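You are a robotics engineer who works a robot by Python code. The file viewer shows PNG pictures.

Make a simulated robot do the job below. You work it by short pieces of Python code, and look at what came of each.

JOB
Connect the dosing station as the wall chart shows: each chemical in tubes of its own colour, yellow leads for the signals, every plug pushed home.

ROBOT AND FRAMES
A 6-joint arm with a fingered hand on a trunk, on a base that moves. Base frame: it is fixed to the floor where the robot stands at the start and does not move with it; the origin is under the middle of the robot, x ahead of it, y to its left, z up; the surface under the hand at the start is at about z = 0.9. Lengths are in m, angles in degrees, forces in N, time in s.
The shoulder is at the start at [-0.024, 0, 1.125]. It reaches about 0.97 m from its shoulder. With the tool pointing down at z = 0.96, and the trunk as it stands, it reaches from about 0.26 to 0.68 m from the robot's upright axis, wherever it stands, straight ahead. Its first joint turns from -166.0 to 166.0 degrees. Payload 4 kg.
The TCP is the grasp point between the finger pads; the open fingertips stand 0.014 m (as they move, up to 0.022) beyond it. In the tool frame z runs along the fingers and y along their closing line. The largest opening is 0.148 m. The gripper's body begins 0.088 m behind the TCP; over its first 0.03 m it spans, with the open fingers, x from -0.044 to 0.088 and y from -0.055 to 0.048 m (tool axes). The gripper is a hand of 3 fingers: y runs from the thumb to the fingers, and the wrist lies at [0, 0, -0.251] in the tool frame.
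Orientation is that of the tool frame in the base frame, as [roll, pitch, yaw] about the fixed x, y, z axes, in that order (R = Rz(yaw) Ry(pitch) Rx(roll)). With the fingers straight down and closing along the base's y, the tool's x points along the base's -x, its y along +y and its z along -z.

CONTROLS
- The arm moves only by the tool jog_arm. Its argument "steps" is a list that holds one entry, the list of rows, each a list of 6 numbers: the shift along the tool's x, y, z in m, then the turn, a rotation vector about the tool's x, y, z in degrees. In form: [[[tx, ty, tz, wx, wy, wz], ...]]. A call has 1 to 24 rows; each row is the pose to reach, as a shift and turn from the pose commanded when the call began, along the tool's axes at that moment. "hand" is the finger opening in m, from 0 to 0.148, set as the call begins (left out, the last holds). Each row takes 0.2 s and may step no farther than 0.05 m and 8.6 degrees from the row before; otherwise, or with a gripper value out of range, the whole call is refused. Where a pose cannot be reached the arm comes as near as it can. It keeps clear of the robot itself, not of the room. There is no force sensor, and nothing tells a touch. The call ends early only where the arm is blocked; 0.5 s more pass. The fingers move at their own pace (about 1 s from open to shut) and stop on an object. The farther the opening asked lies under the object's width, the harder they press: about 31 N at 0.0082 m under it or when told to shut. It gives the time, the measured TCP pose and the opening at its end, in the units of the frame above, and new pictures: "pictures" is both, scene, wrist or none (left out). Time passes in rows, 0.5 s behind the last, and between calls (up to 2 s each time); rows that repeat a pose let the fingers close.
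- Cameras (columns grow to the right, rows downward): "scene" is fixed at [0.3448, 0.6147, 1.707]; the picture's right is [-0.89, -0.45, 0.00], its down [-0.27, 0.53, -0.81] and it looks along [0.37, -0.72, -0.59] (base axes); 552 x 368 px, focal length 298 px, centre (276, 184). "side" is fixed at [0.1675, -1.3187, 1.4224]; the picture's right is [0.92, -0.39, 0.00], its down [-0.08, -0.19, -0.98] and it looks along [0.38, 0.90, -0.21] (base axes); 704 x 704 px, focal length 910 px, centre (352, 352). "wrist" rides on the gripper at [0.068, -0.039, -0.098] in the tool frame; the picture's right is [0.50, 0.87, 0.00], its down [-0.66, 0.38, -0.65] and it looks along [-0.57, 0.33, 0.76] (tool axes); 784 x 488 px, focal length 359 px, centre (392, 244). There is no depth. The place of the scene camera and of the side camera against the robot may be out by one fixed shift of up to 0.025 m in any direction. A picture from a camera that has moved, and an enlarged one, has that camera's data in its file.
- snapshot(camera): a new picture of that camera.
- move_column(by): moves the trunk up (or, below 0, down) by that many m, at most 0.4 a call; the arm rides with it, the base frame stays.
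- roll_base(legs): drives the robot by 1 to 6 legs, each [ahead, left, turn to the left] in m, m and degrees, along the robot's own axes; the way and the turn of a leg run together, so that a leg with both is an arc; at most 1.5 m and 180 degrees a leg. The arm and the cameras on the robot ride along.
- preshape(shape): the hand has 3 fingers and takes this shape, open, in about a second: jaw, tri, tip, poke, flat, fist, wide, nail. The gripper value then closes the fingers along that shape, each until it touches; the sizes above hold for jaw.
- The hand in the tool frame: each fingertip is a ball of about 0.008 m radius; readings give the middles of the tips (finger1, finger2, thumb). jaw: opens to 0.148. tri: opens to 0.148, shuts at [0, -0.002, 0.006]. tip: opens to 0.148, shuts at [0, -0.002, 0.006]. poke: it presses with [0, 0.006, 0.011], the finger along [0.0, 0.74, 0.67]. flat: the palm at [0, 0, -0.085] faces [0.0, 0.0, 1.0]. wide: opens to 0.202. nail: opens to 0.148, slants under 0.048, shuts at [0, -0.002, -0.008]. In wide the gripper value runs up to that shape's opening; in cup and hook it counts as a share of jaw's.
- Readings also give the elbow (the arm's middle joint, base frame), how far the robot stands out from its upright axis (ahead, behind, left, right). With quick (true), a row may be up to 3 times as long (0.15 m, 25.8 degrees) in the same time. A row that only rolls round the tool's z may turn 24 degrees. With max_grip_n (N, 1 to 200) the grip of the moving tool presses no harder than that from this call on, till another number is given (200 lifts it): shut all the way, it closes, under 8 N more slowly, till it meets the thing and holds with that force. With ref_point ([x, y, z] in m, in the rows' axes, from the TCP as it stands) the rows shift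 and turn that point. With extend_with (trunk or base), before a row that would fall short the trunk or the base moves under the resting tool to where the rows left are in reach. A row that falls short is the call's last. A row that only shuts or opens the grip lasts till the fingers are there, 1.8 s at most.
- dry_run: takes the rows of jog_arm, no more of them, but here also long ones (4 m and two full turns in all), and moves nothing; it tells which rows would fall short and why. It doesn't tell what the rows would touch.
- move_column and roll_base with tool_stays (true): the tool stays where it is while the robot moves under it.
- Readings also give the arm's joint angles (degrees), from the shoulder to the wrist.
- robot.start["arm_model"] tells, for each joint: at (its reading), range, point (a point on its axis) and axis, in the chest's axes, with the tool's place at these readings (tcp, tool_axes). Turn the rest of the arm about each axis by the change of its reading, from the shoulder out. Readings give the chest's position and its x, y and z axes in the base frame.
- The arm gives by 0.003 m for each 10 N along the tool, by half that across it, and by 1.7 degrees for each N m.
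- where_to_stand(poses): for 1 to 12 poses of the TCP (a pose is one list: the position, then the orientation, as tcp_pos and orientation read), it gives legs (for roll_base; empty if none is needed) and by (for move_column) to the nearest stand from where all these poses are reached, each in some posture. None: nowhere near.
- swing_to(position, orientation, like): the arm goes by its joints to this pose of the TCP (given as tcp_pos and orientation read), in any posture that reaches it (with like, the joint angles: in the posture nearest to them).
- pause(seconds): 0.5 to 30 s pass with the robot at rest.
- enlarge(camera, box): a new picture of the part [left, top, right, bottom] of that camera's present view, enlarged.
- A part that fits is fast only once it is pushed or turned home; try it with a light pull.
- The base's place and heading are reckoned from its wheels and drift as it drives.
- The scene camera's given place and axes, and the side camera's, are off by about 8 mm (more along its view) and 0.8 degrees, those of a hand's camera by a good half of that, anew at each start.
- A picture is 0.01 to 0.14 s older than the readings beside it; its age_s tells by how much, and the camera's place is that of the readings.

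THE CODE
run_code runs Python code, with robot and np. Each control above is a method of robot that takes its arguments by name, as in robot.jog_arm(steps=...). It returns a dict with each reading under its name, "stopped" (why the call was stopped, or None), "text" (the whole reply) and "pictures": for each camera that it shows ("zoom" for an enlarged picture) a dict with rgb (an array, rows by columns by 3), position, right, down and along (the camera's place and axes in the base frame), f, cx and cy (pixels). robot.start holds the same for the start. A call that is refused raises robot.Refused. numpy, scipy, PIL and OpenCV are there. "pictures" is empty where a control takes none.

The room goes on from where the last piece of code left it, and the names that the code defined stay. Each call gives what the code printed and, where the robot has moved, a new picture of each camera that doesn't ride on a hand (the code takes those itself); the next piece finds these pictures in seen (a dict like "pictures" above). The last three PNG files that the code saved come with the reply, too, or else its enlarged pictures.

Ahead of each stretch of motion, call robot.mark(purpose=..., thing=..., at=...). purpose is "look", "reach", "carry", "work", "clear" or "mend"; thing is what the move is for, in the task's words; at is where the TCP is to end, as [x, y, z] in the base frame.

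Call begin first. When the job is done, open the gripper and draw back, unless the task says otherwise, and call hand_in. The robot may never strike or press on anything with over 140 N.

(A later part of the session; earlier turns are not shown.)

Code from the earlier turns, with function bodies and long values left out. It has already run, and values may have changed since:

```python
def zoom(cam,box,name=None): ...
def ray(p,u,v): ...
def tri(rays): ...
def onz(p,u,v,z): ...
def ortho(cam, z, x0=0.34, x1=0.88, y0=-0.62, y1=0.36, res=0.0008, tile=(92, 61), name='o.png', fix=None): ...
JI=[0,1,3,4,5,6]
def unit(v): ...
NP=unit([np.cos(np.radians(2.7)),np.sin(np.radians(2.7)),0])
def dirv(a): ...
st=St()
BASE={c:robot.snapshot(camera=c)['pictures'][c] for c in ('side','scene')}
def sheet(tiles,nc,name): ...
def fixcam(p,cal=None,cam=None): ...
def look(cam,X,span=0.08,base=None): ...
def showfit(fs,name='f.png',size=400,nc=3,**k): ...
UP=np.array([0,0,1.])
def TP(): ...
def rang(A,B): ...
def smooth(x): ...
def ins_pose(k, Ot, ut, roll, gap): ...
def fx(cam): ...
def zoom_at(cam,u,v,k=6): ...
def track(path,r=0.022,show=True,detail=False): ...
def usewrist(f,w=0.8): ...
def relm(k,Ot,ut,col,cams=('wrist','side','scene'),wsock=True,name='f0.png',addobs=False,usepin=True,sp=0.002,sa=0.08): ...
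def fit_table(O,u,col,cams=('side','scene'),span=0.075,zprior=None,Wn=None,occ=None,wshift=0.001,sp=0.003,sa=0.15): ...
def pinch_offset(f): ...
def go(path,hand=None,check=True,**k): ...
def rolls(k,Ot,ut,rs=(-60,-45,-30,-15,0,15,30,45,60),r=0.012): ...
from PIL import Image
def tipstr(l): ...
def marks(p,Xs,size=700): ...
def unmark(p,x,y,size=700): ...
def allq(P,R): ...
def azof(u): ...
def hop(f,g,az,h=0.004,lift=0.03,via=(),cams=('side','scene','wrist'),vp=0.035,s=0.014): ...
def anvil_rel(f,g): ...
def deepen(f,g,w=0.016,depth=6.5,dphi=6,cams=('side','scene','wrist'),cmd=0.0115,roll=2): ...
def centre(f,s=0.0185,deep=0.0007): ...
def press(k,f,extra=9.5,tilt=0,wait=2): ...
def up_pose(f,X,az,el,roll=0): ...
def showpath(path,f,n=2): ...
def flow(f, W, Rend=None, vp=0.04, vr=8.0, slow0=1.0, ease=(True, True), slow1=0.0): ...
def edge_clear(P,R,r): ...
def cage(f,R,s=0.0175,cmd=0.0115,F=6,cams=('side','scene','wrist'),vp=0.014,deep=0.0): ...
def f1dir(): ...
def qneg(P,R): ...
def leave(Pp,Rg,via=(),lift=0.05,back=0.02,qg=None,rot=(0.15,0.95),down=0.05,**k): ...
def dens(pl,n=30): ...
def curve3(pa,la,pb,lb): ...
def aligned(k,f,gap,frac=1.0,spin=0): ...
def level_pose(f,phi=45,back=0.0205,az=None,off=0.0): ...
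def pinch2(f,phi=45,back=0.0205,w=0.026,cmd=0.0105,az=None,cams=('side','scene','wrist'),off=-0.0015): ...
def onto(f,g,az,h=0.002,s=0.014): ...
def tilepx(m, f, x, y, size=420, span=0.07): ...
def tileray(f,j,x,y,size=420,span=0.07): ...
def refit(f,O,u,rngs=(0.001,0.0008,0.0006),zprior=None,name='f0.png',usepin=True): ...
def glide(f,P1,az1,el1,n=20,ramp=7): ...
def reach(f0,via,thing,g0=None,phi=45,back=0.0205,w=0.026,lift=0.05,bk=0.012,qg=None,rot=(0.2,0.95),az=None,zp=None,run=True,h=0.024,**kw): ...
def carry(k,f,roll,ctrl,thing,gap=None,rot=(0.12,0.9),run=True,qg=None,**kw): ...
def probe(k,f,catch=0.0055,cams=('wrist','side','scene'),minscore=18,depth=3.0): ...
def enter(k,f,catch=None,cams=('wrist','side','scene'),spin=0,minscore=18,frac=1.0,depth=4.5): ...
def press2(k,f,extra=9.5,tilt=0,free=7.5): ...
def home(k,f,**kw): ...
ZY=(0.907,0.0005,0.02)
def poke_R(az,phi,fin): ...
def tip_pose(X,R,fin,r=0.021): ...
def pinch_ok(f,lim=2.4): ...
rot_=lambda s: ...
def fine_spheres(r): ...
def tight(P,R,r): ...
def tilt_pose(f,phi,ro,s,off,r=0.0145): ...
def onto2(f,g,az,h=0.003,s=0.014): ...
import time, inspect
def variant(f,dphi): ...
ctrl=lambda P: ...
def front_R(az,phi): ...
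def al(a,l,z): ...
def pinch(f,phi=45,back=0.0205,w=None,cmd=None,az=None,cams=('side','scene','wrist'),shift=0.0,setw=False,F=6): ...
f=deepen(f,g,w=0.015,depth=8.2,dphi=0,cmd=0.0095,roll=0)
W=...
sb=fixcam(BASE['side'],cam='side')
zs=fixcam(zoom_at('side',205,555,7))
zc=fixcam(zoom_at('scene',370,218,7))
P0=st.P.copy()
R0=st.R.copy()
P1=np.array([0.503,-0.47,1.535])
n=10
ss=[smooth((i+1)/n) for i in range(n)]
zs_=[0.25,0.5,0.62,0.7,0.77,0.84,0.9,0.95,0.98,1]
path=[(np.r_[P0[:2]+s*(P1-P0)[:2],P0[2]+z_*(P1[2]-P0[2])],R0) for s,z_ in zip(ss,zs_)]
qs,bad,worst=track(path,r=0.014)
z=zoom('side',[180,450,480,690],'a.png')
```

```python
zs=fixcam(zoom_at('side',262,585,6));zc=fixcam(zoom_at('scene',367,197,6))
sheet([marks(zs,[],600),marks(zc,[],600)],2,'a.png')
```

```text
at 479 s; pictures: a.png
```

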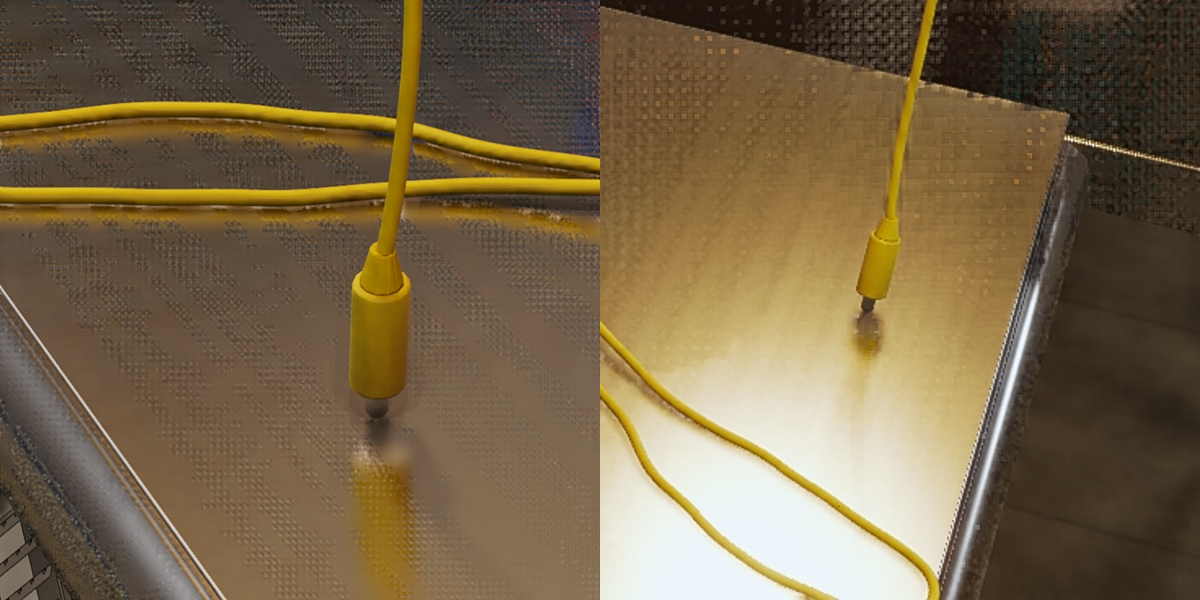

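```python
rr=lambda z,x,y:ray(z,*unmark(z,x,y,600))
Xp,e=tri([rr(zs,377,417),rr(zc,867-600,311)]);Xr,e2=tri([rr(zs,383,247),rr(zc,890-600,220)]);print(Xp,Xr,e,e2,unit(Xr-Xp))
k='D';st.target=k;ro=-20
P,R=ins_pose(k,f['Ot'],f['ut'],ro,0.021)
W=[(0.515,-0.425,1.542,-3,58),(0.545,-0.345,1.49,-2,55),(0.60,-0.295,1.385,0,46),(0.675,-0.28,1.25,2,29),(0.745,-0.28,1.135,3,8,ro*0.7),tuple(P)+(2.9,0,ro)]
path=flow(f,W,Rend=R,slow0=0.6,vp=0.04);qs,bad,worst=track(path,r=0.014);showpath(path,f)
print(np.degrees(np.arcsin((R@f['ut'])[2])),rang(up_pose(f,P,2.9,0,ro)[1],R),rang(up_pose(f,P,2.9,0,-ro)[1],R))
```

```text
[ 0.4655 -0.4025  0.9004] [ 0.4653 -0.4095  0.9445] [np.float64(9.500705216218582e-05), np.float64(9.50070521621867e-05)] [np.float64(0.0002582662464052989), np.float64(0.000258266246405455)] [-0.0048 -0.1584  0.9874]
 rows 19 q end [ 21.  35.  88. 114.  34. -40.] min|J6| 34 bad [] clear {'panel': (0.0236, 'f1tip', 18)}
0 [ 0.5064 -0.4581  1.538 ] [ 56.   0. 107. 142.  77. -61.] az -3 el 58 f1 up 0.82
2 [ 0.5223 -0.4004  1.5346] [ 49.  -5. 113. 145.  72. -66.] az -3 el 57 f1 up 0.83
4 [ 0.5459 -0.3434  1.4881] [ 39.  -7. 121. 150.  71. -76.] az -2 el 55 f1 up 0.85
6 [ 0.5773 -0.3079  1.4267] [ 32.  -4. 125. 153.  70. -84.] az -1 el 50 f1 up 0.89
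8 [ 0.6137 -0.2898  1.3604] [ 28.   1. 125. 153.  69. -88.] az 0 el 43 f1 up 0.94
10 [ 0.6516 -0.2819  1.2929] [ 26.   8. 122. 149.  65. -85.] az 1 el 35 f1 up 0.96
12 [ 0.6885 -0.2796  1.2244] [ 26.  16. 116. 140.  59. -72.] az 2 el 25 f1 up 0.94
14 [ 0.7278 -0.2799  1.1573] [ 24.  22. 108. 130.  47. -60.] az 3 el 12 f1 up 0.89
16 [ 0.7782 -0.2797  1.1036] [ 22.  31.  95. 119.  38. -45.] az 3 el 3 f1 up 0.81
18 [ 0.8061 -0.2792  1.0824] [ 21.  35.  88. 114.  34. -40.] az 3 el 0 f1 up 0.80
8.355776890368893e-15 40.000007464728256 0.024953488443923116
at 479 s; pictures: none, as the robot has not moved
```

```python
W=[(0.50,-0.40,1.535,-3,58),(0.508,-0.318,1.518,0,57),(0.545,-0.268,1.43,2,51),(0.615,-0.26,1.32,3,39),(0.69,-0.272,1.21,3,22,-0.3*ro),(0.755,-0.28,1.122,3,6,-0.8*ro),tuple(P)+(2.9,0,-ro)]
path=flow(f,W,Rend=R,slow0=0.6,vp=0.04);qs,bad,worst=track(path,r=0.014);print(np.round(np.max(qs,0)),np.round(np.min(qs,0)))
assert not bad and all(v[0]>0.005 for v in worst.values())
robot.mark(purpose='carry',thing='yellow lead plug to controller D',at=list(map(float,ins_pose(k,f['Ot'],f['ut'],ro,0)[0])))
go(path);print(tipstr(st.r))
f=relm(k,f['Ot'],f['ut'],'y',sp=0.003,sa=0.2);print(pinch_offset(f))
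```

```text
rows 20 q end [ 21.  35.  88. 114.  34. -40.] min|J6| 34 bad [] clear {'panel': (0.0236, 'f1tip', 19)}
[ 56.  35.   0. 132. 153.  77. -40.] [ 21. -14.   0.  88. 114.  34. -90.]
DRY would fall short: row 5, 6, 7, 8 (row 5: the arm would meet the robot's body; short by 0.018 m and 1.0 degrees; another posture of the arm reaches the last pose; with extend_with the robot looks for a place from which the rows are in reach)
fingertips at the last pose, as now bent (base frame): [[0.813, -0.284, 1.089], [0.805, -0.287, 1.07], [0.805, -0.266, 1.08]]
Traceback (most recent call last):
  File "code282", line 5, in <module>
    go(path);print(tipstr(st.r))
    ~~^^^^^^
  File "code75", line 16, in go
    if check and max(rang(st.R,p[1]) for p in part)>5 and not dry(part): raise Short('dry run')
                                                                         ^^^^^^^^^^^^^^^^^^^^^^
Short: dry run
at 479 s; pictures: scene, side
```

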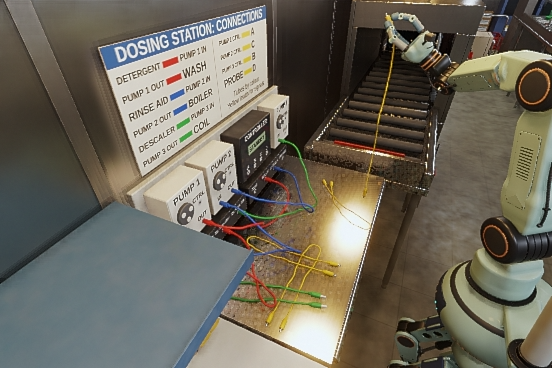

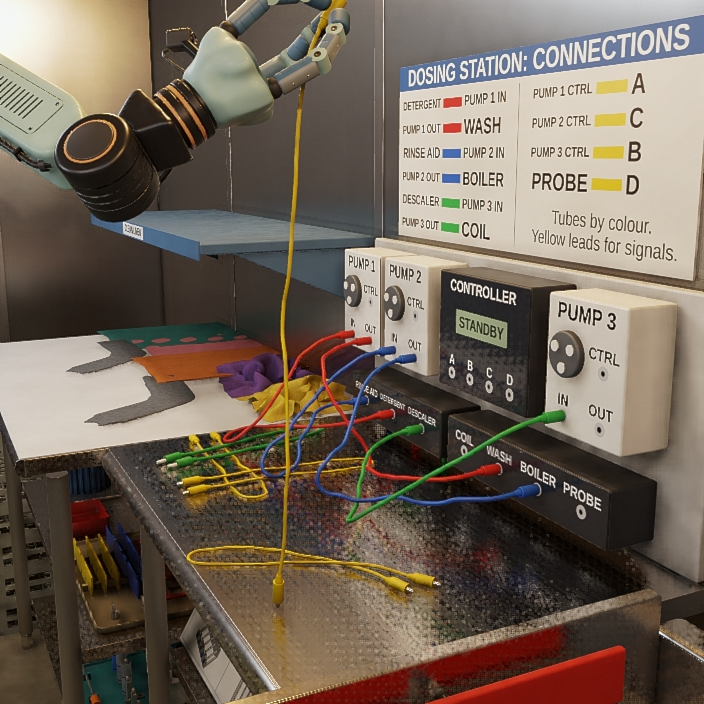

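```python
W=[(0.512,-0.40,1.533,4,57),(0.53,-0.322,1.51,14,56),(0.568,-0.272,1.425,15,49),(0.63,-0.262,1.32,10,38),(0.695,-0.272,1.21,5,22,-0.3*ro),(0.756,-0.28,1.122,3,6,-0.8*ro),tuple(P)+(2.9,0,-ro)]
path=flow(f,W,Rend=R,slow0=0.6,vp=0.04);qs,bad,worst=track(path,r=0.014);print(np.round(np.max(qs,0)),np.round(np.min(qs,0)))
assert not bad and all(v[0]>0.005 for v in worst.values())
go(path);print(tipstr(st.r))
f=relm(k,f['Ot'],f['ut'],'y',sp=0.003,sa=0.2);print(pinch_offset(f))
```

```text
rows 20 q end [ 21.  35.  88. 114.  34. -40.] min|J6| 34 bad [] clear {'panel': (0.0236, 'f1tip', 19)}
[ 56.  35.   0. 124. 142.  82. -40.] [ 21.  -5.   0.  88. 114.  34. -84.]
 t 484.8 tcp [ 0.8032 -0.279   1.0822] err mm [-2.9  0.2 -0.2] deg 0.38 w 0.0144 q [ 20.8  35.4  88.  113.4  34.2 -39.1]
f1 r 12.1 t  0.8 z  4.0 | f2 r 13.5 t  0.3 z  4.8 | th r 14.2 t  0.2 z  4.6
 sock D off mm [0.18 0.98]
 fit [ 0.8258 -0.2743  1.077 ] [ 0.9842  0.1175 -0.1325] az 6.8 el -7.6 [('wrist', 21, 0.08), ('side', 23, 0.07), ('scene', 35, 0.13)] shift mm [ 0.03 -0.   -0.02  0.   -0.07  0.07]
 front face rel mm [-24.37   3.03  -3.38] pin tip [-14.98   3.68  -4.64] yaw 3.9 pitch -7.6 phi 16.2 tips [[-16.4, -7.9, 10.9], [-21.4, -8.5, -10.5], [-20.4, 12.6, 0.8]] score 73
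(np.float64(-5.085125191706911), np.float64(-20.89039901068694))
at 485 s; pictures: scene, side, f0.png
```

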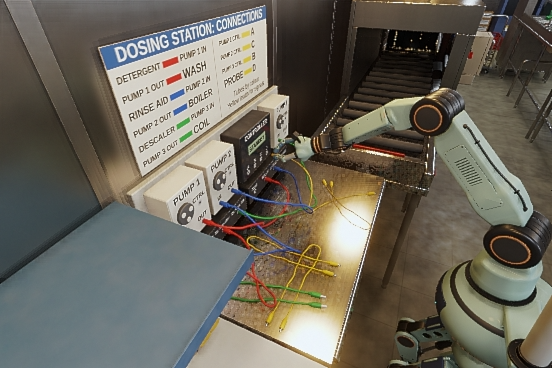

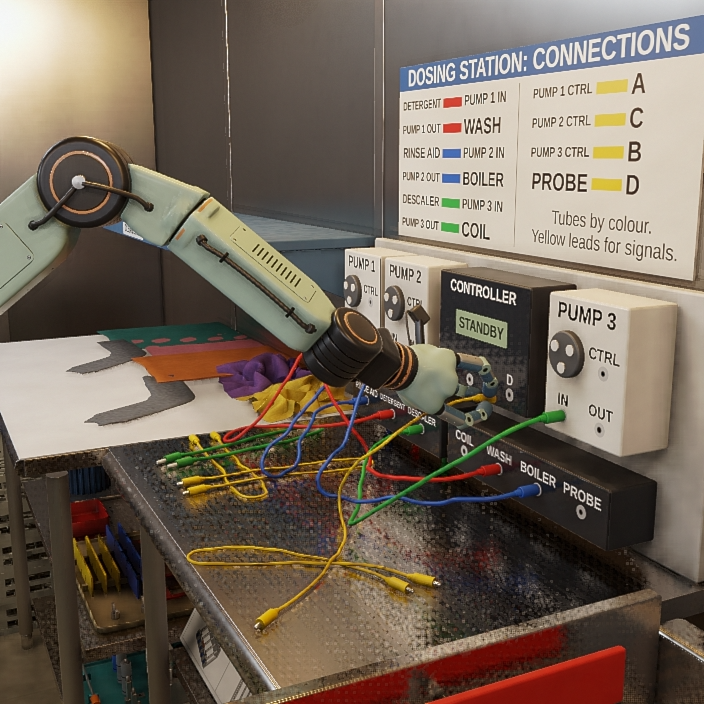

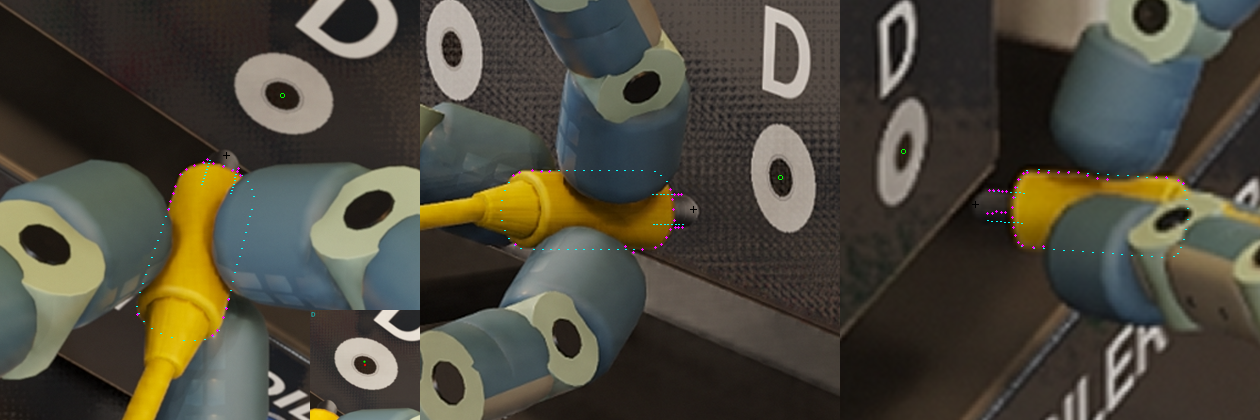

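```python
robot.mark(purpose='work',thing='yellow lead plug into controller D',at=list(map(float,aligned(k,f,0.0)[0])))
f=enter(k,f,depth=3.5);print(f['in'])
```

```text
t 485.6 tcp [ 0.8147 -0.2799  1.0833] err mm [ 0.4 -0.1  0.8] deg 0.45 w 0.0141 q [ 19.3  37.1  90.5 134.3  38.2 -57.2]
 sock D off mm [0.32 0.18]
 fit [ 0.8375 -0.2771  1.0807] [ 0.9988  0.044  -0.0215] az 2.5 el -1.2 [('wrist', 20, 0.05), ('side', 25, 0.07), ('scene', 33, 0.18)] shift mm [ 0.1  -0.13 -0.1   0.14  0.08 -0.06]
 front face rel mm [-12.86  -0.43   0.3 ] pin tip [-3.36 -0.49  0.1 ] yaw -0.4 pitch -1.2 phi 15.1 tips [[-16.0, -7.7, 11.0], [-20.6, -8.4, -10.4], [-19.8, 12.7, 0.8]] score 74
f1 r 12.1 t  0.8 z  4.0 | f2 r 13.5 t  0.3 z  4.8 | th r 14.2 t  0.2 z  4.6 (np.float64(-5.180555260043265), np.float64(-20.187778544677982))
 t 486.9 tcp [ 0.8198 -0.2797  1.0812] err mm [-1.7 -0.6 -2. ] deg 0.07 w 0.0143 q [ 19.   37.9  89.2 134.1  37.5 -56.7]
 fit [ 0.8425 -0.2769  1.0804] [0.9994 0.0338 0.0106] az 1.9 el 0.6 [('wrist', 20, 0.06), ('side', 26, 0.09), ('scene', 30, 0.13)] shift mm [ 0.26 -1.28 -0.03  0.07  0.17 -0.26]
 front face rel mm [-7.83 -0.41 -0.  ] pin tip [ 1.67 -0.56  0.1 ] yaw -0.9 pitch 0.6 phi 17.1 tips [[-15.4, -6.4, 9.0], [-19.7, -9.7, -9.3], [-19.8, 12.5, -0.3]] score 69
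f1 r 10.8 t -0.2 z  4.5 | f2 r 12.0 t -2.1 z  5.1 | th r 14.2 t  0.2 z  4.6 (np.float64(-4.723719851828805), np.float64(-19.75760541427398))
True
at 487 s; pictures: scene, side, f0.png, f1.png
```

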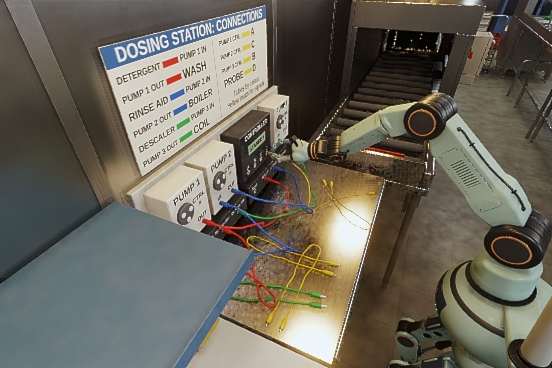

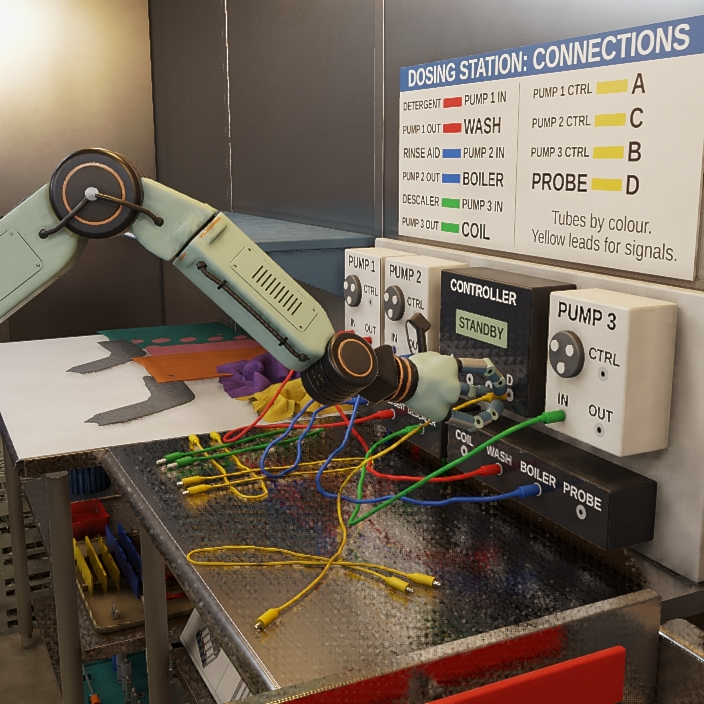

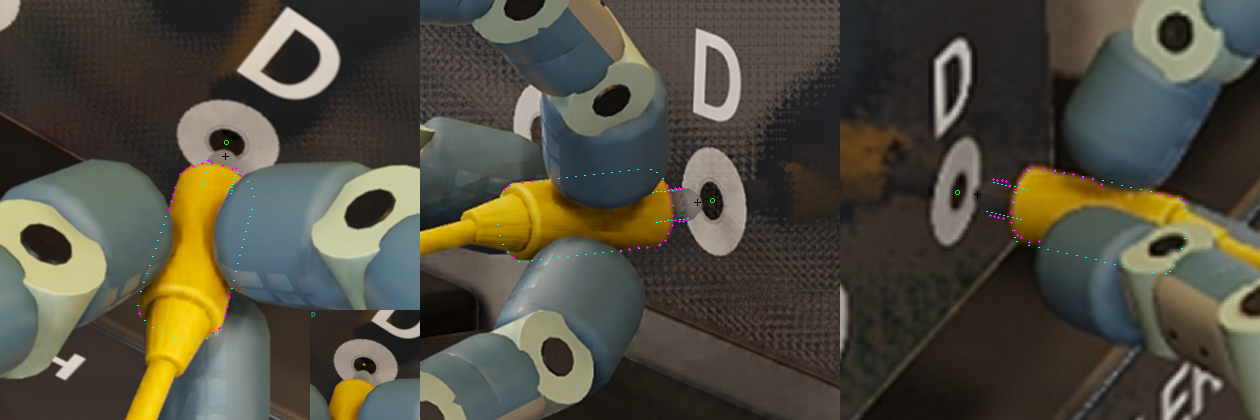

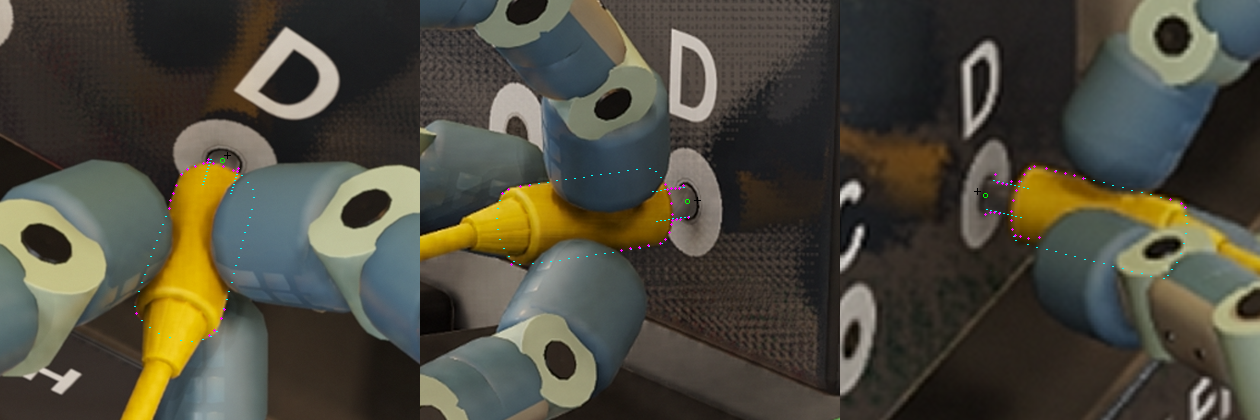

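```python
f=home(k,f,tilt=1.5)
```

```text
t 488.7 tcp [ 0.8296 -0.2796  1.0833] err mm [-7.4 -1.1  2.3] deg 0.09 w 0.0145 q [ 18.5  39.6  86.8 135.9  37.8 -57.8]
f1 r  8.9 t -0.3 z  2.5 | f2 r 11.6 t -1.6 z  4.3 | th r 11.9 t  0.2 z  4.3
 fit [ 0.8502 -0.2767  1.0807] [ 0.9985  0.0541 -0.0046] az 3.1 el -0.3 [('wrist', 11, 0.04), ('side', 13, 0.02), ('scene', 19, 0.07)] shift mm [-0.32 -0.73 -0.    0.04  0.16 -0.29]
 front face rel mm [-0.11 -0.62  0.29] pin tip [ 9.39 -0.58  0.25] yaw 0.2 pitch -0.3 phi 14.3 tips [[-16.2, -5.5, 9.6], [-18.2, -9.0, -7.3], [-17.4, 10.4, 1.5]] score 51
 t 489.8 tcp [ 0.8275 -0.2783  1.0822] err mm [ 9.4  1.9 -1.1] deg 0.09 w 0.0144 q [ 18.5  39.   88.1 136.6  38.4 -58.7]
f1 r 11.7 t -0.5 z  4.0 | f2 r 12.9 t -2.9 z  5.5 | th r 12.9 t  0.4 z  4.5
 fit [ 0.8503 -0.2764  1.0805] [0.9993 0.0365 0.0098] az 2.1 el 0.6 [('wrist', 15, 0.03), ('side', 18, 0.02), ('scene', 21, 0.1)] shift mm [ 0.28 -0.69 -0.02  0.05  0.01 -0.16]
 front face rel mm [ 0.01 -0.36  0.16] pin tip [ 9.51 -0.49  0.25] yaw -0.8 pitch 0.6 phi 15.3 tips [[-15.9, -5.6, 11.0], [-19.1, -9.9, -8.7], [-19.6, 12.2, 0.9]] score 65
DONE D 11
at 490 s; pictures: scene, side, f0.png
```

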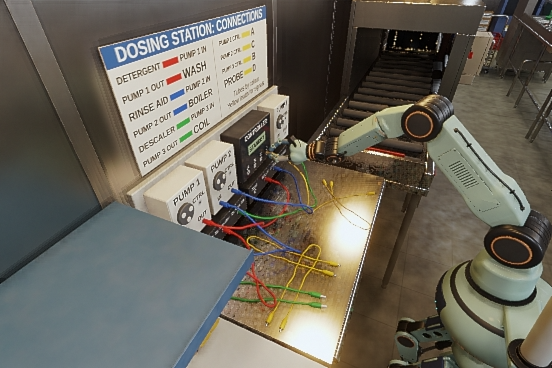

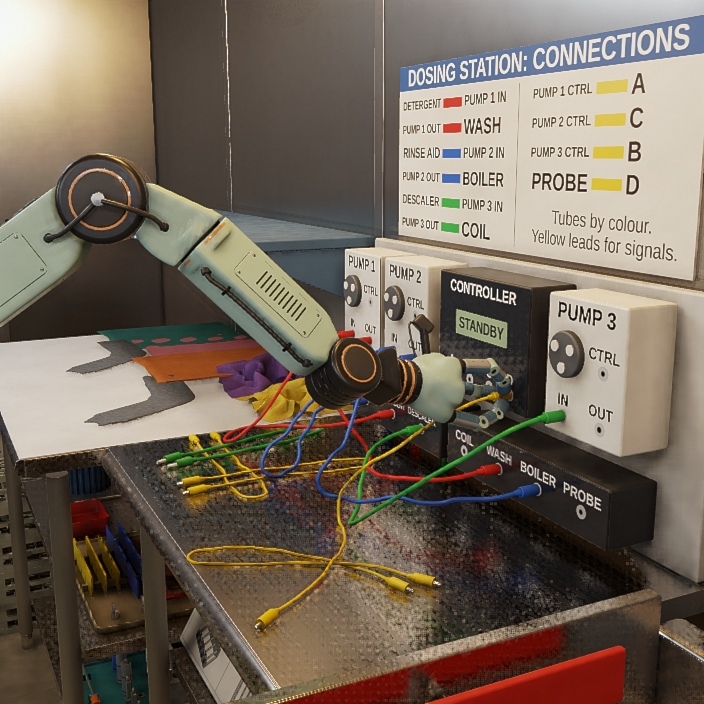

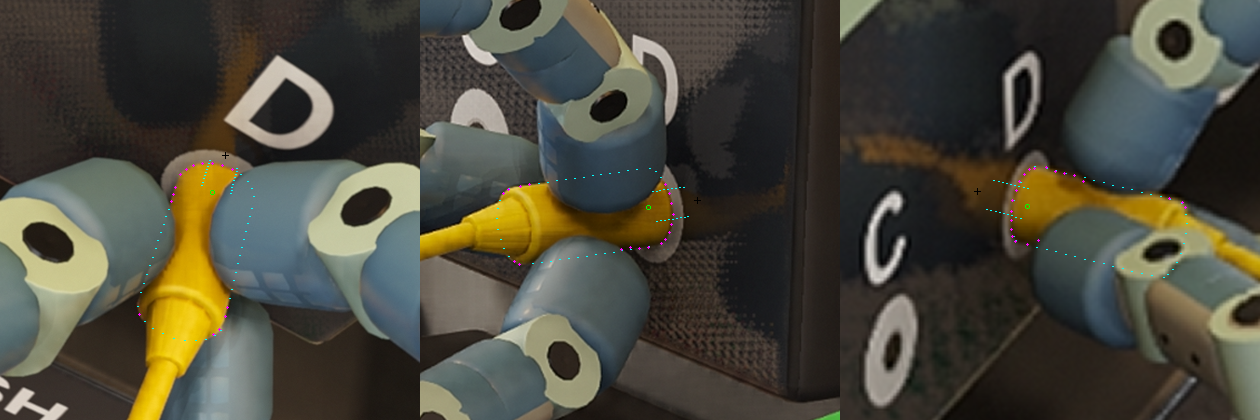

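```python
X=onz(sb,258,628,0.907);print(X)
y3b=fit_table(X,dirv(-145),'y',zprior=ZY,sp=0.004,sa=0.2)
Xa=onz(sb,407,589,0.907);Xb=onz(sb,434,583,0.907)
y4f=fit_table(Xa,dirv(-68),'y',zprior=ZY,sp=0.003,sa=0.15)
y4b=fit_table(Xb,dirv(-52),'y',zprior=ZY,sp=0.003,sa=0.15)
showfit([y3b,y4f,y4b],'f0.png',300,6)
_=ortho('scene',0.904,0.38,0.80,-0.56,-0.15,0.0005,name='b.png',fix=fx('scene'))
print(allq(*level_pose(y3b)),st.q[JI])
for y_ in (y4f,y4b): print(allq(*level_pose(y_)),allq(*level_pose(y_,22)))
rolls('PROBE',f['Ot'],f['ut'],rs=(-45,-30,-15,0,15))
```

```text
[ 0.4277 -0.4499  0.907 ]
 fit [ 0.4323 -0.4434  0.9068] [-0.7694 -0.6387  0.0051] az -140.3 el 0.3 [('side', 56, 0.04), ('scene', 54, 0.14)] shift mm [-0.02 -0.   -0.02 -0.07]
  score 82
 fit [ 0.6169 -0.4334  0.9068] [ 0.3471 -0.9378 -0.0014] az -69.7 el -0.1 [('side', 53, 0.09), ('scene', 42, 0.24)] shift mm [-0.03  0.   -0.07 -0.06]
  score 68
 fit [ 0.6525 -0.4314  0.9068] [ 0.5785 -0.8156 -0.0033] az -54.7 el -0.2 [('side', 56, 0.08), ('scene', 43, 0.09)] shift mm [-0.02 -0.   -0.04 -0.04]
  score 82
[[19, 44, 88, -37, 71, -157], [19, 44, 88, 143, -71, 23]] [ 18.5  39.   88.1 136.6  38.4 -58.7]
[[13, 39, 100, 98, -35, 9]] [[7, 46, 104, -107, 59, -142], [7, 46, 104, 73, -59, 38]]
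[[16, 38, 101, -99, 25, -169], [16, 38, 101, 81, -25, 11]] [[11, 45, 108, -129, 54, -135], [11, 45, 108, 51, -54, 45]]
now [ 18.5  39.   88.1 136.6  38.4 -58.7]
-45 [ 33  67  56 113  52 -15] {'table': (0.013, 'f2pip'), 'panel': (0.0044, 'f1tip')}
-30 [ 32  64  60 115  48 -31] {'table': (0.0184, 'f2pip'), 'panel': (0.0044, 'f1tip'), 'tubeP3I': (0.0162, 'cam')}
-15 [ 31  61  64 119  44 -50] {'panel': (0.0044, 'f1tip'), 'tubeP3I': (-0.0003, 'cam')}
0 [ 30  59  67 126  41 -70] {'panel': (0.0044, 'f1tip'), 'tubeP3I': (0.0079, 'cam')}
15 [ 29  58  70 135  40 -91] {'panel': (0.0044, 'f1tip')}
at 490 s; pictures: f0.png, b.png
```

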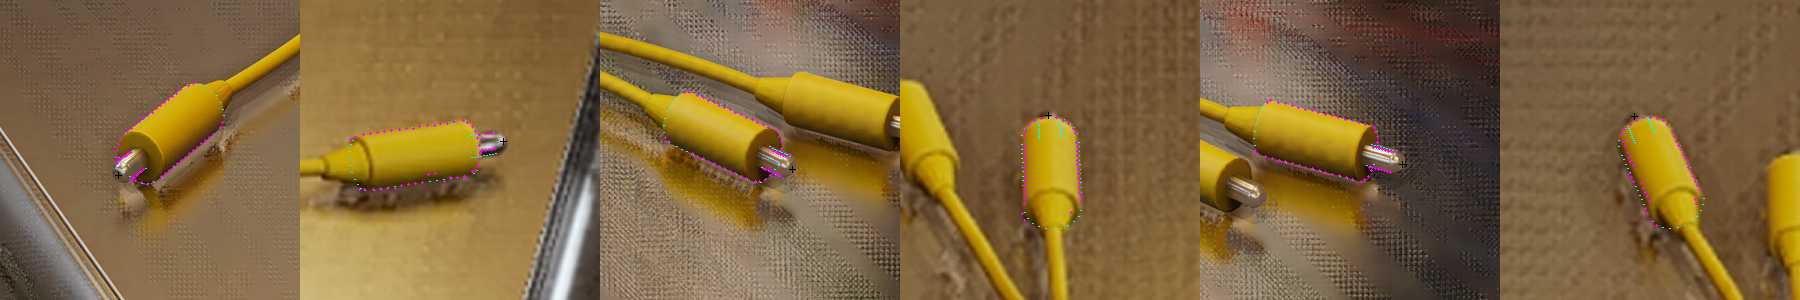

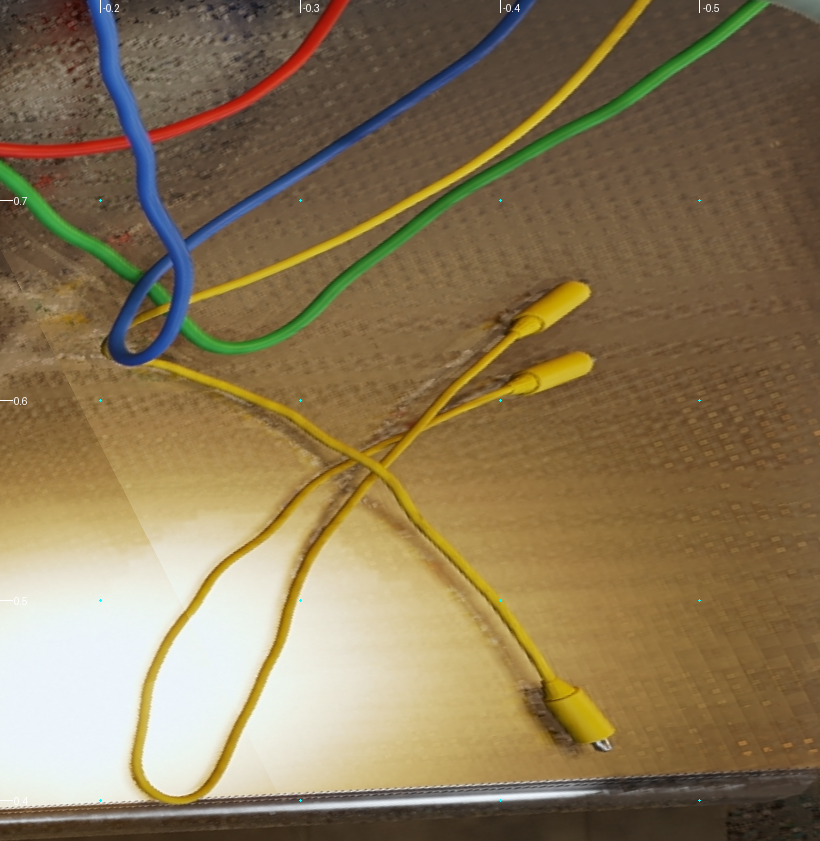

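```python
print(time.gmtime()[3:5],st.q[JI],st.P)
st.target='D'
f,g=reach(y3b,[np.array([0.62,-0.34,1.13]),np.array([0.50,-0.41,1.04])],'yellow lead plug for PROBE',y4f,w=0.024,lift=0.04,bk=0.015)
```

```text
(13, 16) [ 18.5  39.   88.1 136.6  38.4 -58.7] [ 0.8275 -0.2783  1.0822]
 rows 22 q end [ 19.  42.  88. 143. -73.  21.] min|J6| 3 bad [] clear {'panel': (0.0052, 'f1tip', 0), 'table': (0.0165, 'thtip', 21)}
 t 494.7 tcp [ 0.4466 -0.4327  0.9383] err mm [ 0.1 -1.1  0.3] deg 0.49 w 0.0244 q [ 19.5  41.7  88.4 142.6 -72.9  21.4]
 fit [ 0.4334 -0.4437  0.9064] [-0.7689 -0.6394  0.0035] az -140.3 el 0.2 [('side', 55, 0.08), ('scene', 12, 0.31), ('wrist', 40, 0.04)] shift mm [-0.07 -0.09 -0.01 -0.05 -0.69 -0.55]
  score 76
 fit [ 0.6169 -0.4333  0.9068] [ 0.3491 -0.9371 -0.0023] az -69.6 el -0.1 [('side', 52, 0.09), ('scene', 42, 0.26)] shift mm [-0.02 -0.   -0.05 -0.03]
  score 70
at 495 s; pictures: scene, side, f0.png, a.png
```

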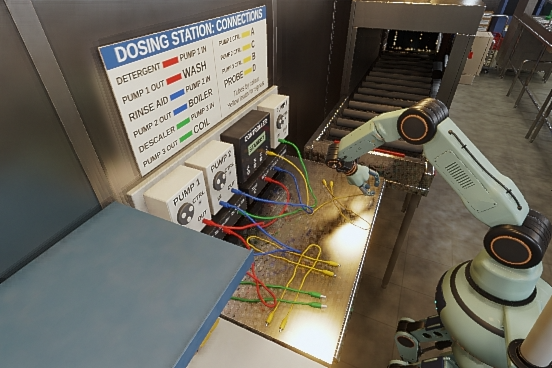

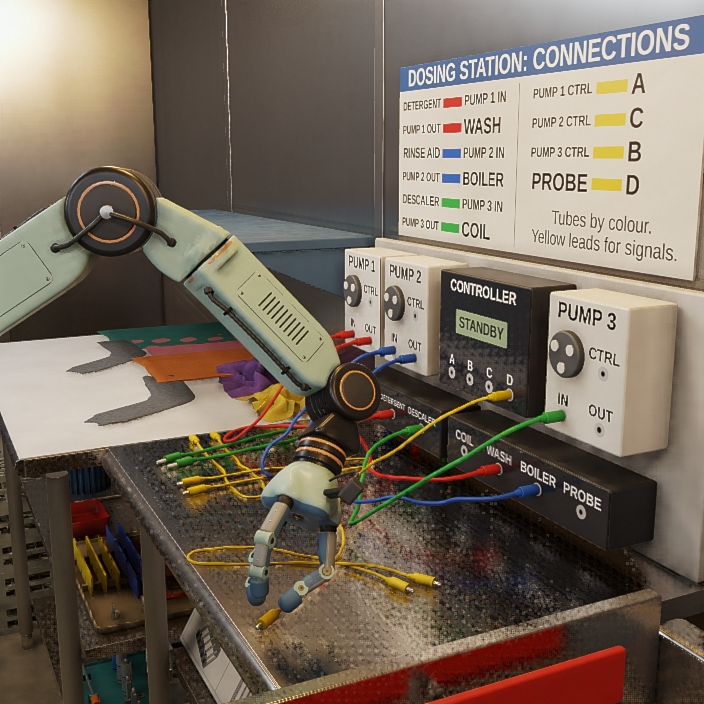

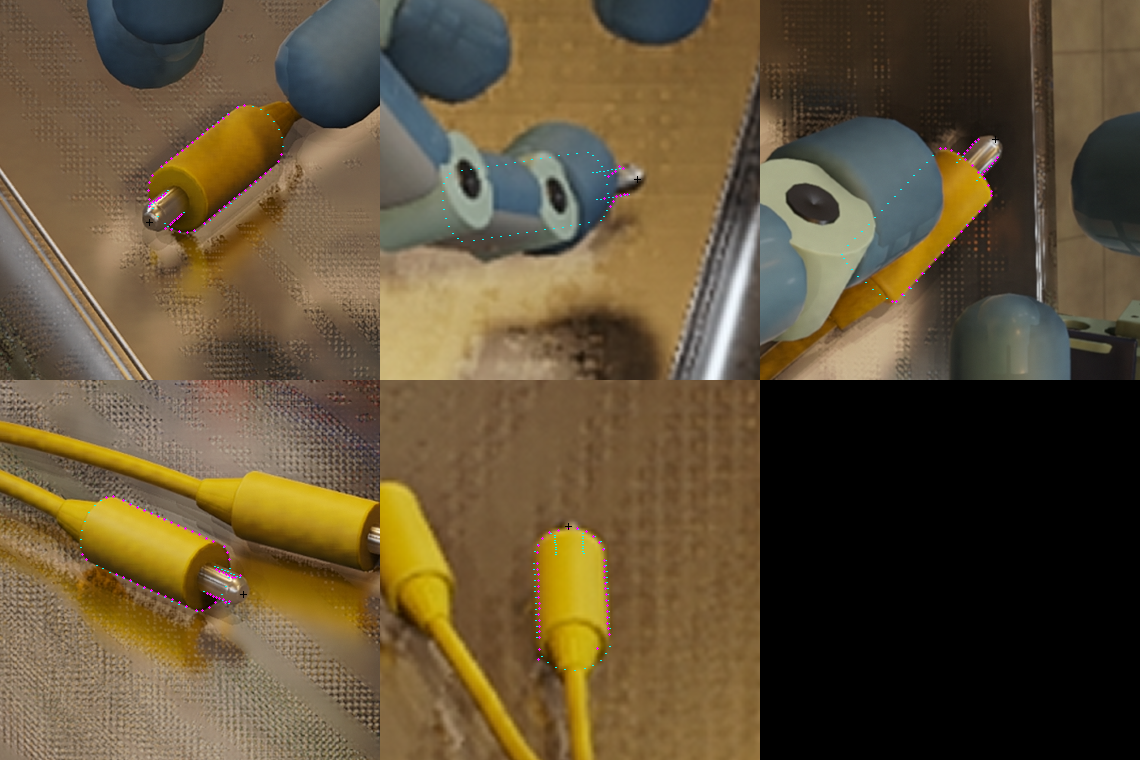

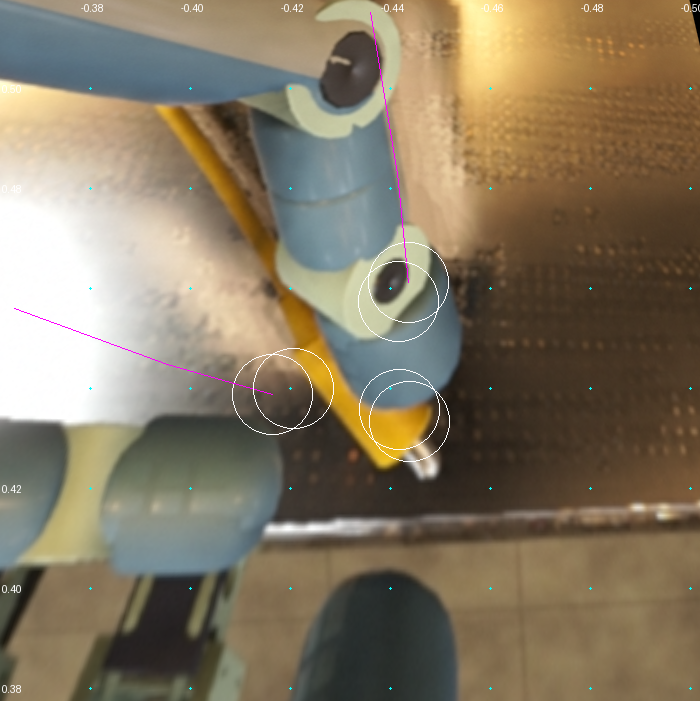

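```python
usewrist(f,0.6)
f=pinch(f,cams=('side','wrist'))
if pinch_ok(f,3.2):
    robot.mark(purpose='carry',thing='yellow plug: rest it on a spare plug for a deeper grip',at=list(map(float,onto(f,g,azof(g['u']),s=0.019)[0])))
    f=hop(f,g,azof(g['u']),h=0.004,lift=0.035,s=0.019,vp=0.04,cams=('side','wrist'))
```

```text
t 495.5 tcp [ 0.4461 -0.433   0.9205] err mm [-1.6 -1.2  1.3] deg 0.29 w 0.0246 q [ 19.5  43.8  87.6 142.9 -72.2  22.1]
  open [[2.1, -0.7, 24.1], [-19.6, -17.3, 2.7], [-19.4, 16.1, 4.0]]
 t 496.5 tcp [ 0.4471 -0.4334  0.9172] err mm [0.7 0.1 0.8] deg 0.16 w 0.0146 q [ 19.5  44.2  87.4 142.8 -72.   22.3]
f1 r  8.1 t -0.5 z  3.1 | f2 r 13.8 t -2.4 z  4.3 | th r 13.0 t -0.9 z  4.4 [0.9207 0.9108 0.9089]
 fit [ 0.433  -0.4463  0.9073] [-0.7166 -0.6974  0.0003] az -135.8 el 0.0 [('side', 39, 0.07), ('wrist', 21, 0.04)] shift mm [-0.05 -0.01 -0.12 -0.06]
  score 48
[[-11.1, 0.5, 13.4], [-20.5, -12.5, 3.4], [-20.2, 11.5, 1.6]] (np.float64(2.474267673752498), np.float64(-20.348423556998117))
 rows 11 q end [ 13.  38.  98. 106. -39.   4.] min|J6| 39 bad [] clear {'table': (0.0077, 'f2tip', 0)}
 t 499.1 tcp [ 0.6122 -0.4159  0.932 ] err mm [ 1.   0.7 -1.8] deg 0.15 w 0.0146 q [ 12.6  37.9  97.4 106.  -38.9   3.3]
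f1 r 10.6 t -0.5 z  3.7 | f2 r 14.5 t  0.2 z  5.9 | th r 14.0 t  0.0 z  5.3 [0.9369 0.9227 0.9233]
 fit [ 0.6174 -0.4343  0.9209] [ 0.2776 -0.9599  0.0387] az -73.9 el 2.2 [('side', 30, 0.08), ('wrist', 17, 0.04)] shift mm [-0.2  -0.05 -0.   -0.04]
 in hand [0.0048 0.0028 0.0214] [0.6375 0.362  0.6801] phi 47.1 tips [[-8.4, 0.6, 16.4], [-20.1, -12.3, 2.6], [-20.1, 12.3, 3.2]] score 33
(np.float64(2.875645090500927), np.float64(-20.12302387898232)) anvil rel [-19.    1.6   0.1  -4.3]
at 499 s; pictures: scene, side, f0.png, f1.png
```

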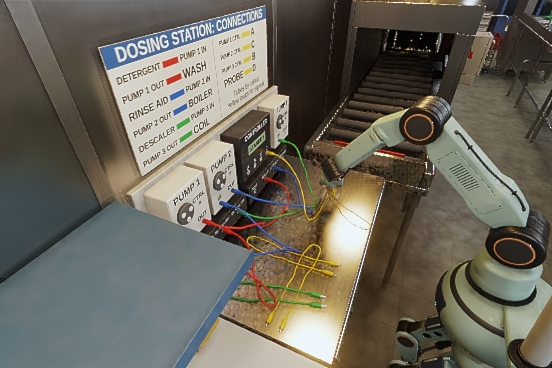

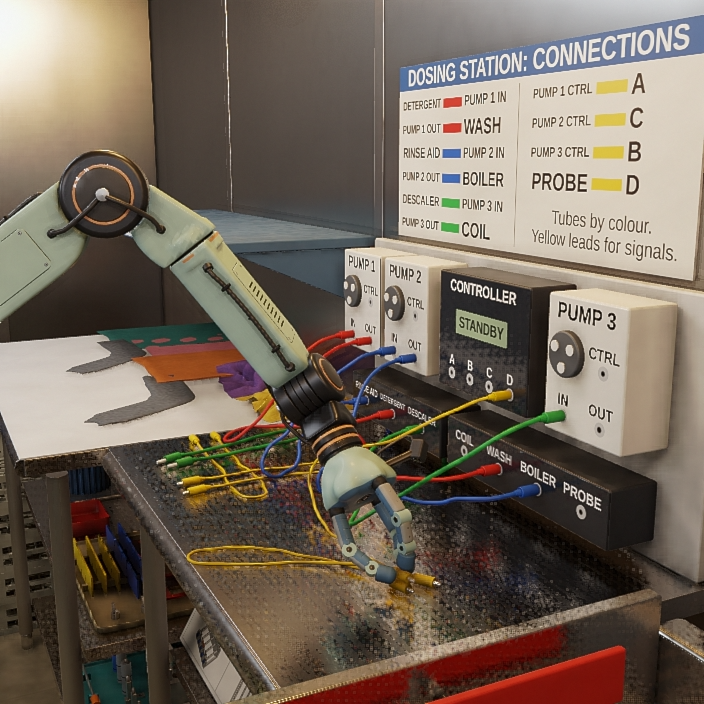

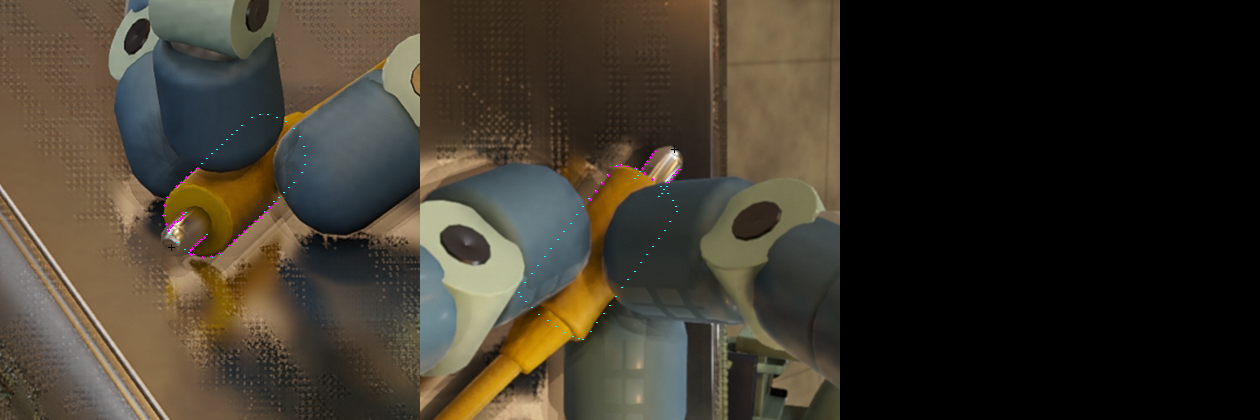

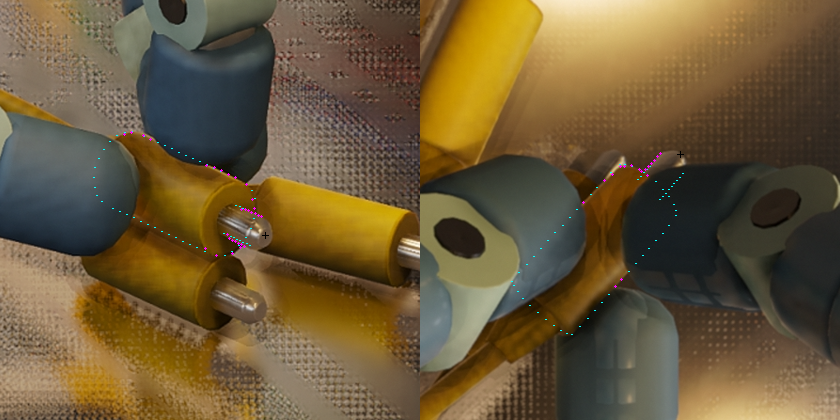

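```python
robot.mark(purpose='reach',thing='yellow plug (deeper grip)',at=list(map(float,st.P-0.01*UP)))
f=deepen(f,g,w=0.015,depth=8.2,dphi=23,cmd=0.0095,roll=0,cams=('side','wrist'))
```

```text
f1 r 12.2 t -0.6 z  3.7 | f2 r 15.4 t  0.3 z  5.8 | th r 14.0 t  0.0 z  5.3 0.0149 500.5
f1 r 11.2 t -0.2 z  4.4 | f2 r 13.4 t -0.4 z  6.2 | th r 13.3 t -0.1 z  5.8 0.0123 501.4 [0.9308 0.9138 0.9138]
 fit [ 0.6144 -0.4344  0.9192] [ 0.2297 -0.9732 -0.0062] az -76.7 el -0.4 [('side', 20, 0.03), ('wrist', 15, 0.04)] shift mm [-0.34  0.07 -0.   -0.06]
 in hand [0.0048 0.0036 0.0223] [0.3009 0.2225 0.9273] phi 22.0 tips [[-14.7, 0.2, 11.5], [-19.1, -11.9, -5.5], [-20.6, 11.3, -5.6]] score 29
(np.float64(-5.558968872474084), np.float64(-19.817489487030638)) anvil rel [-19.5  -0.2  -0.7  -7.2]
at 501 s; pictures: scene, side, f1.png
```

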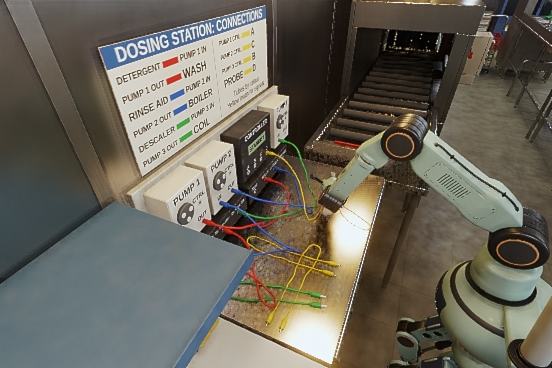

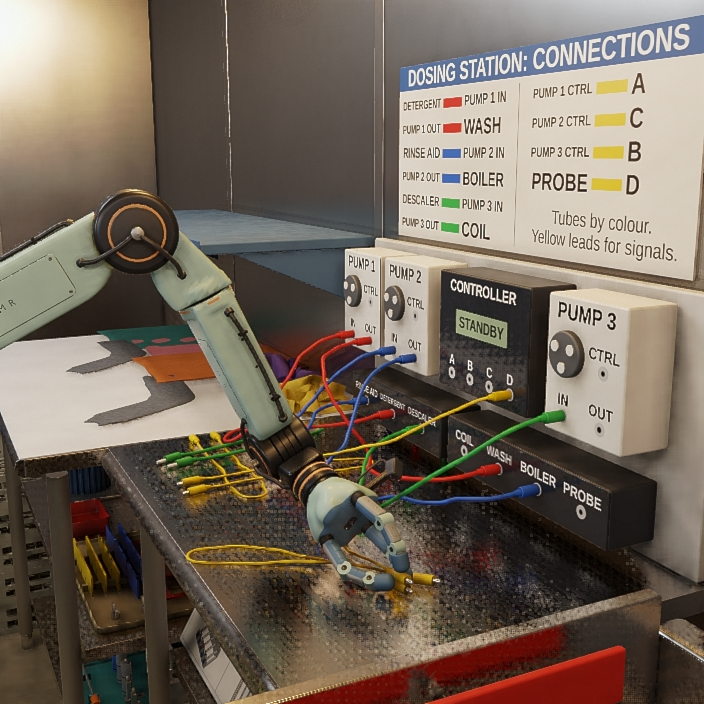

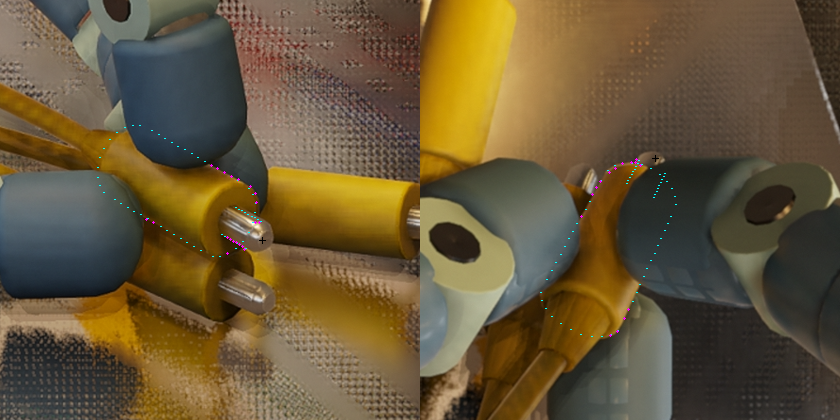

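```python
k='PROBE';st.target=k
rolls(k,f['Ot'],f['ut'],rs=(-45,-38,-30,-20,15,25))
ctrl=lambda P:[st.P+np.array([0.005,-0.015,0.055]),P-0.10*NP-0.03*TP()+0.01*UP,P-0.04*NP]
_=carry(k,f,-33,ctrl,'yellow lead plug to PROBE',run=False)
```

```text
now [  6.7  46.4 101.2  79.7 -59.8  33.9]
-45 [ 34  68  48 100  53 -19] {'panel': (0.0034, 'f1tip')}
-38 [ 34  66  51 -80 -50 154] {'panel': (0.0034, 'f1tip'), 'tubeP3I': (0.0152, 'cam')}
-30 [ 33  64  55 -79 -47 145] {'panel': (0.0034, 'f1tip'), 'tubeP3I': (0.0041, 'cam')}
-20 [ 32  61  59 -76 -42 133] {'panel': (0.0034, 'f1tip'), 'tubeP3I': (-0.0024, 'cam')}
15 [ 28  56  70 -51 -31  78] {'panel': (0.0034, 'f1tip'), 'tubeP3I': (0.0153, 'f1lobe')}
25 [ 26  55  72 -40 -31  59] {'panel': (0.0034, 'f1tip'), 'tubeP3I': (0.0132, 'f1lobe')}
 rows 16 q end [ 34.  62.  60. -76. -50. 144.] min|J6| 50 bad [] clear {'table': (0.0113, 'f2pip', 0), 'panel': (0.0232, 'f1tip', 15), 'tubeP3I': (0.0236, 'cam', 15)}
0 [ 0.611  -0.4153  0.9316] [  7.  46. 101.  80. -60.  34.] az -77 el -0 f1 up 0.93
2 [ 0.6278 -0.4266  0.9518] [  9.  44. 104.  68. -59.  42.] az -71 el 3 f1 up 0.94
4 [ 0.653  -0.4371  0.9631] [ 14.  43. 109.  43. -58.  59.] az -59 el 6 f1 up 0.94
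6 [ 0.6834 -0.4452  0.9691] [ 20.  44. 108.  19. -56.  76.] az -47 el 7 f1 up 0.91
8 [ 0.7159 -0.4494  0.9713] [ 27.  46. 103.  -5. -54.  94.] az -35 el 7 f1 up 0.86
10 [ 0.7484 -0.4492  0.971 ] [ 32.  50.  93. -31. -53. 112.] az -21 el 6 f1 up 0.83
12 [ 0.7789 -0.4453  0.9693] [ 35.  55.  77. -58. -51. 131.] az -7 el 2 f1 up 0.81
14 [ 0.8033 -0.441   0.968 ] [ 35.  60.  64. -76. -50. 144.] az 2 el -1 f1 up 0.82
15 [ 0.815  -0.4397  0.9677] [ 34.  62.  60. -76. -50. 144.] az 3 el -0 f1 up 0.83
at 501 s; pictures: none, as the robot has not moved
```

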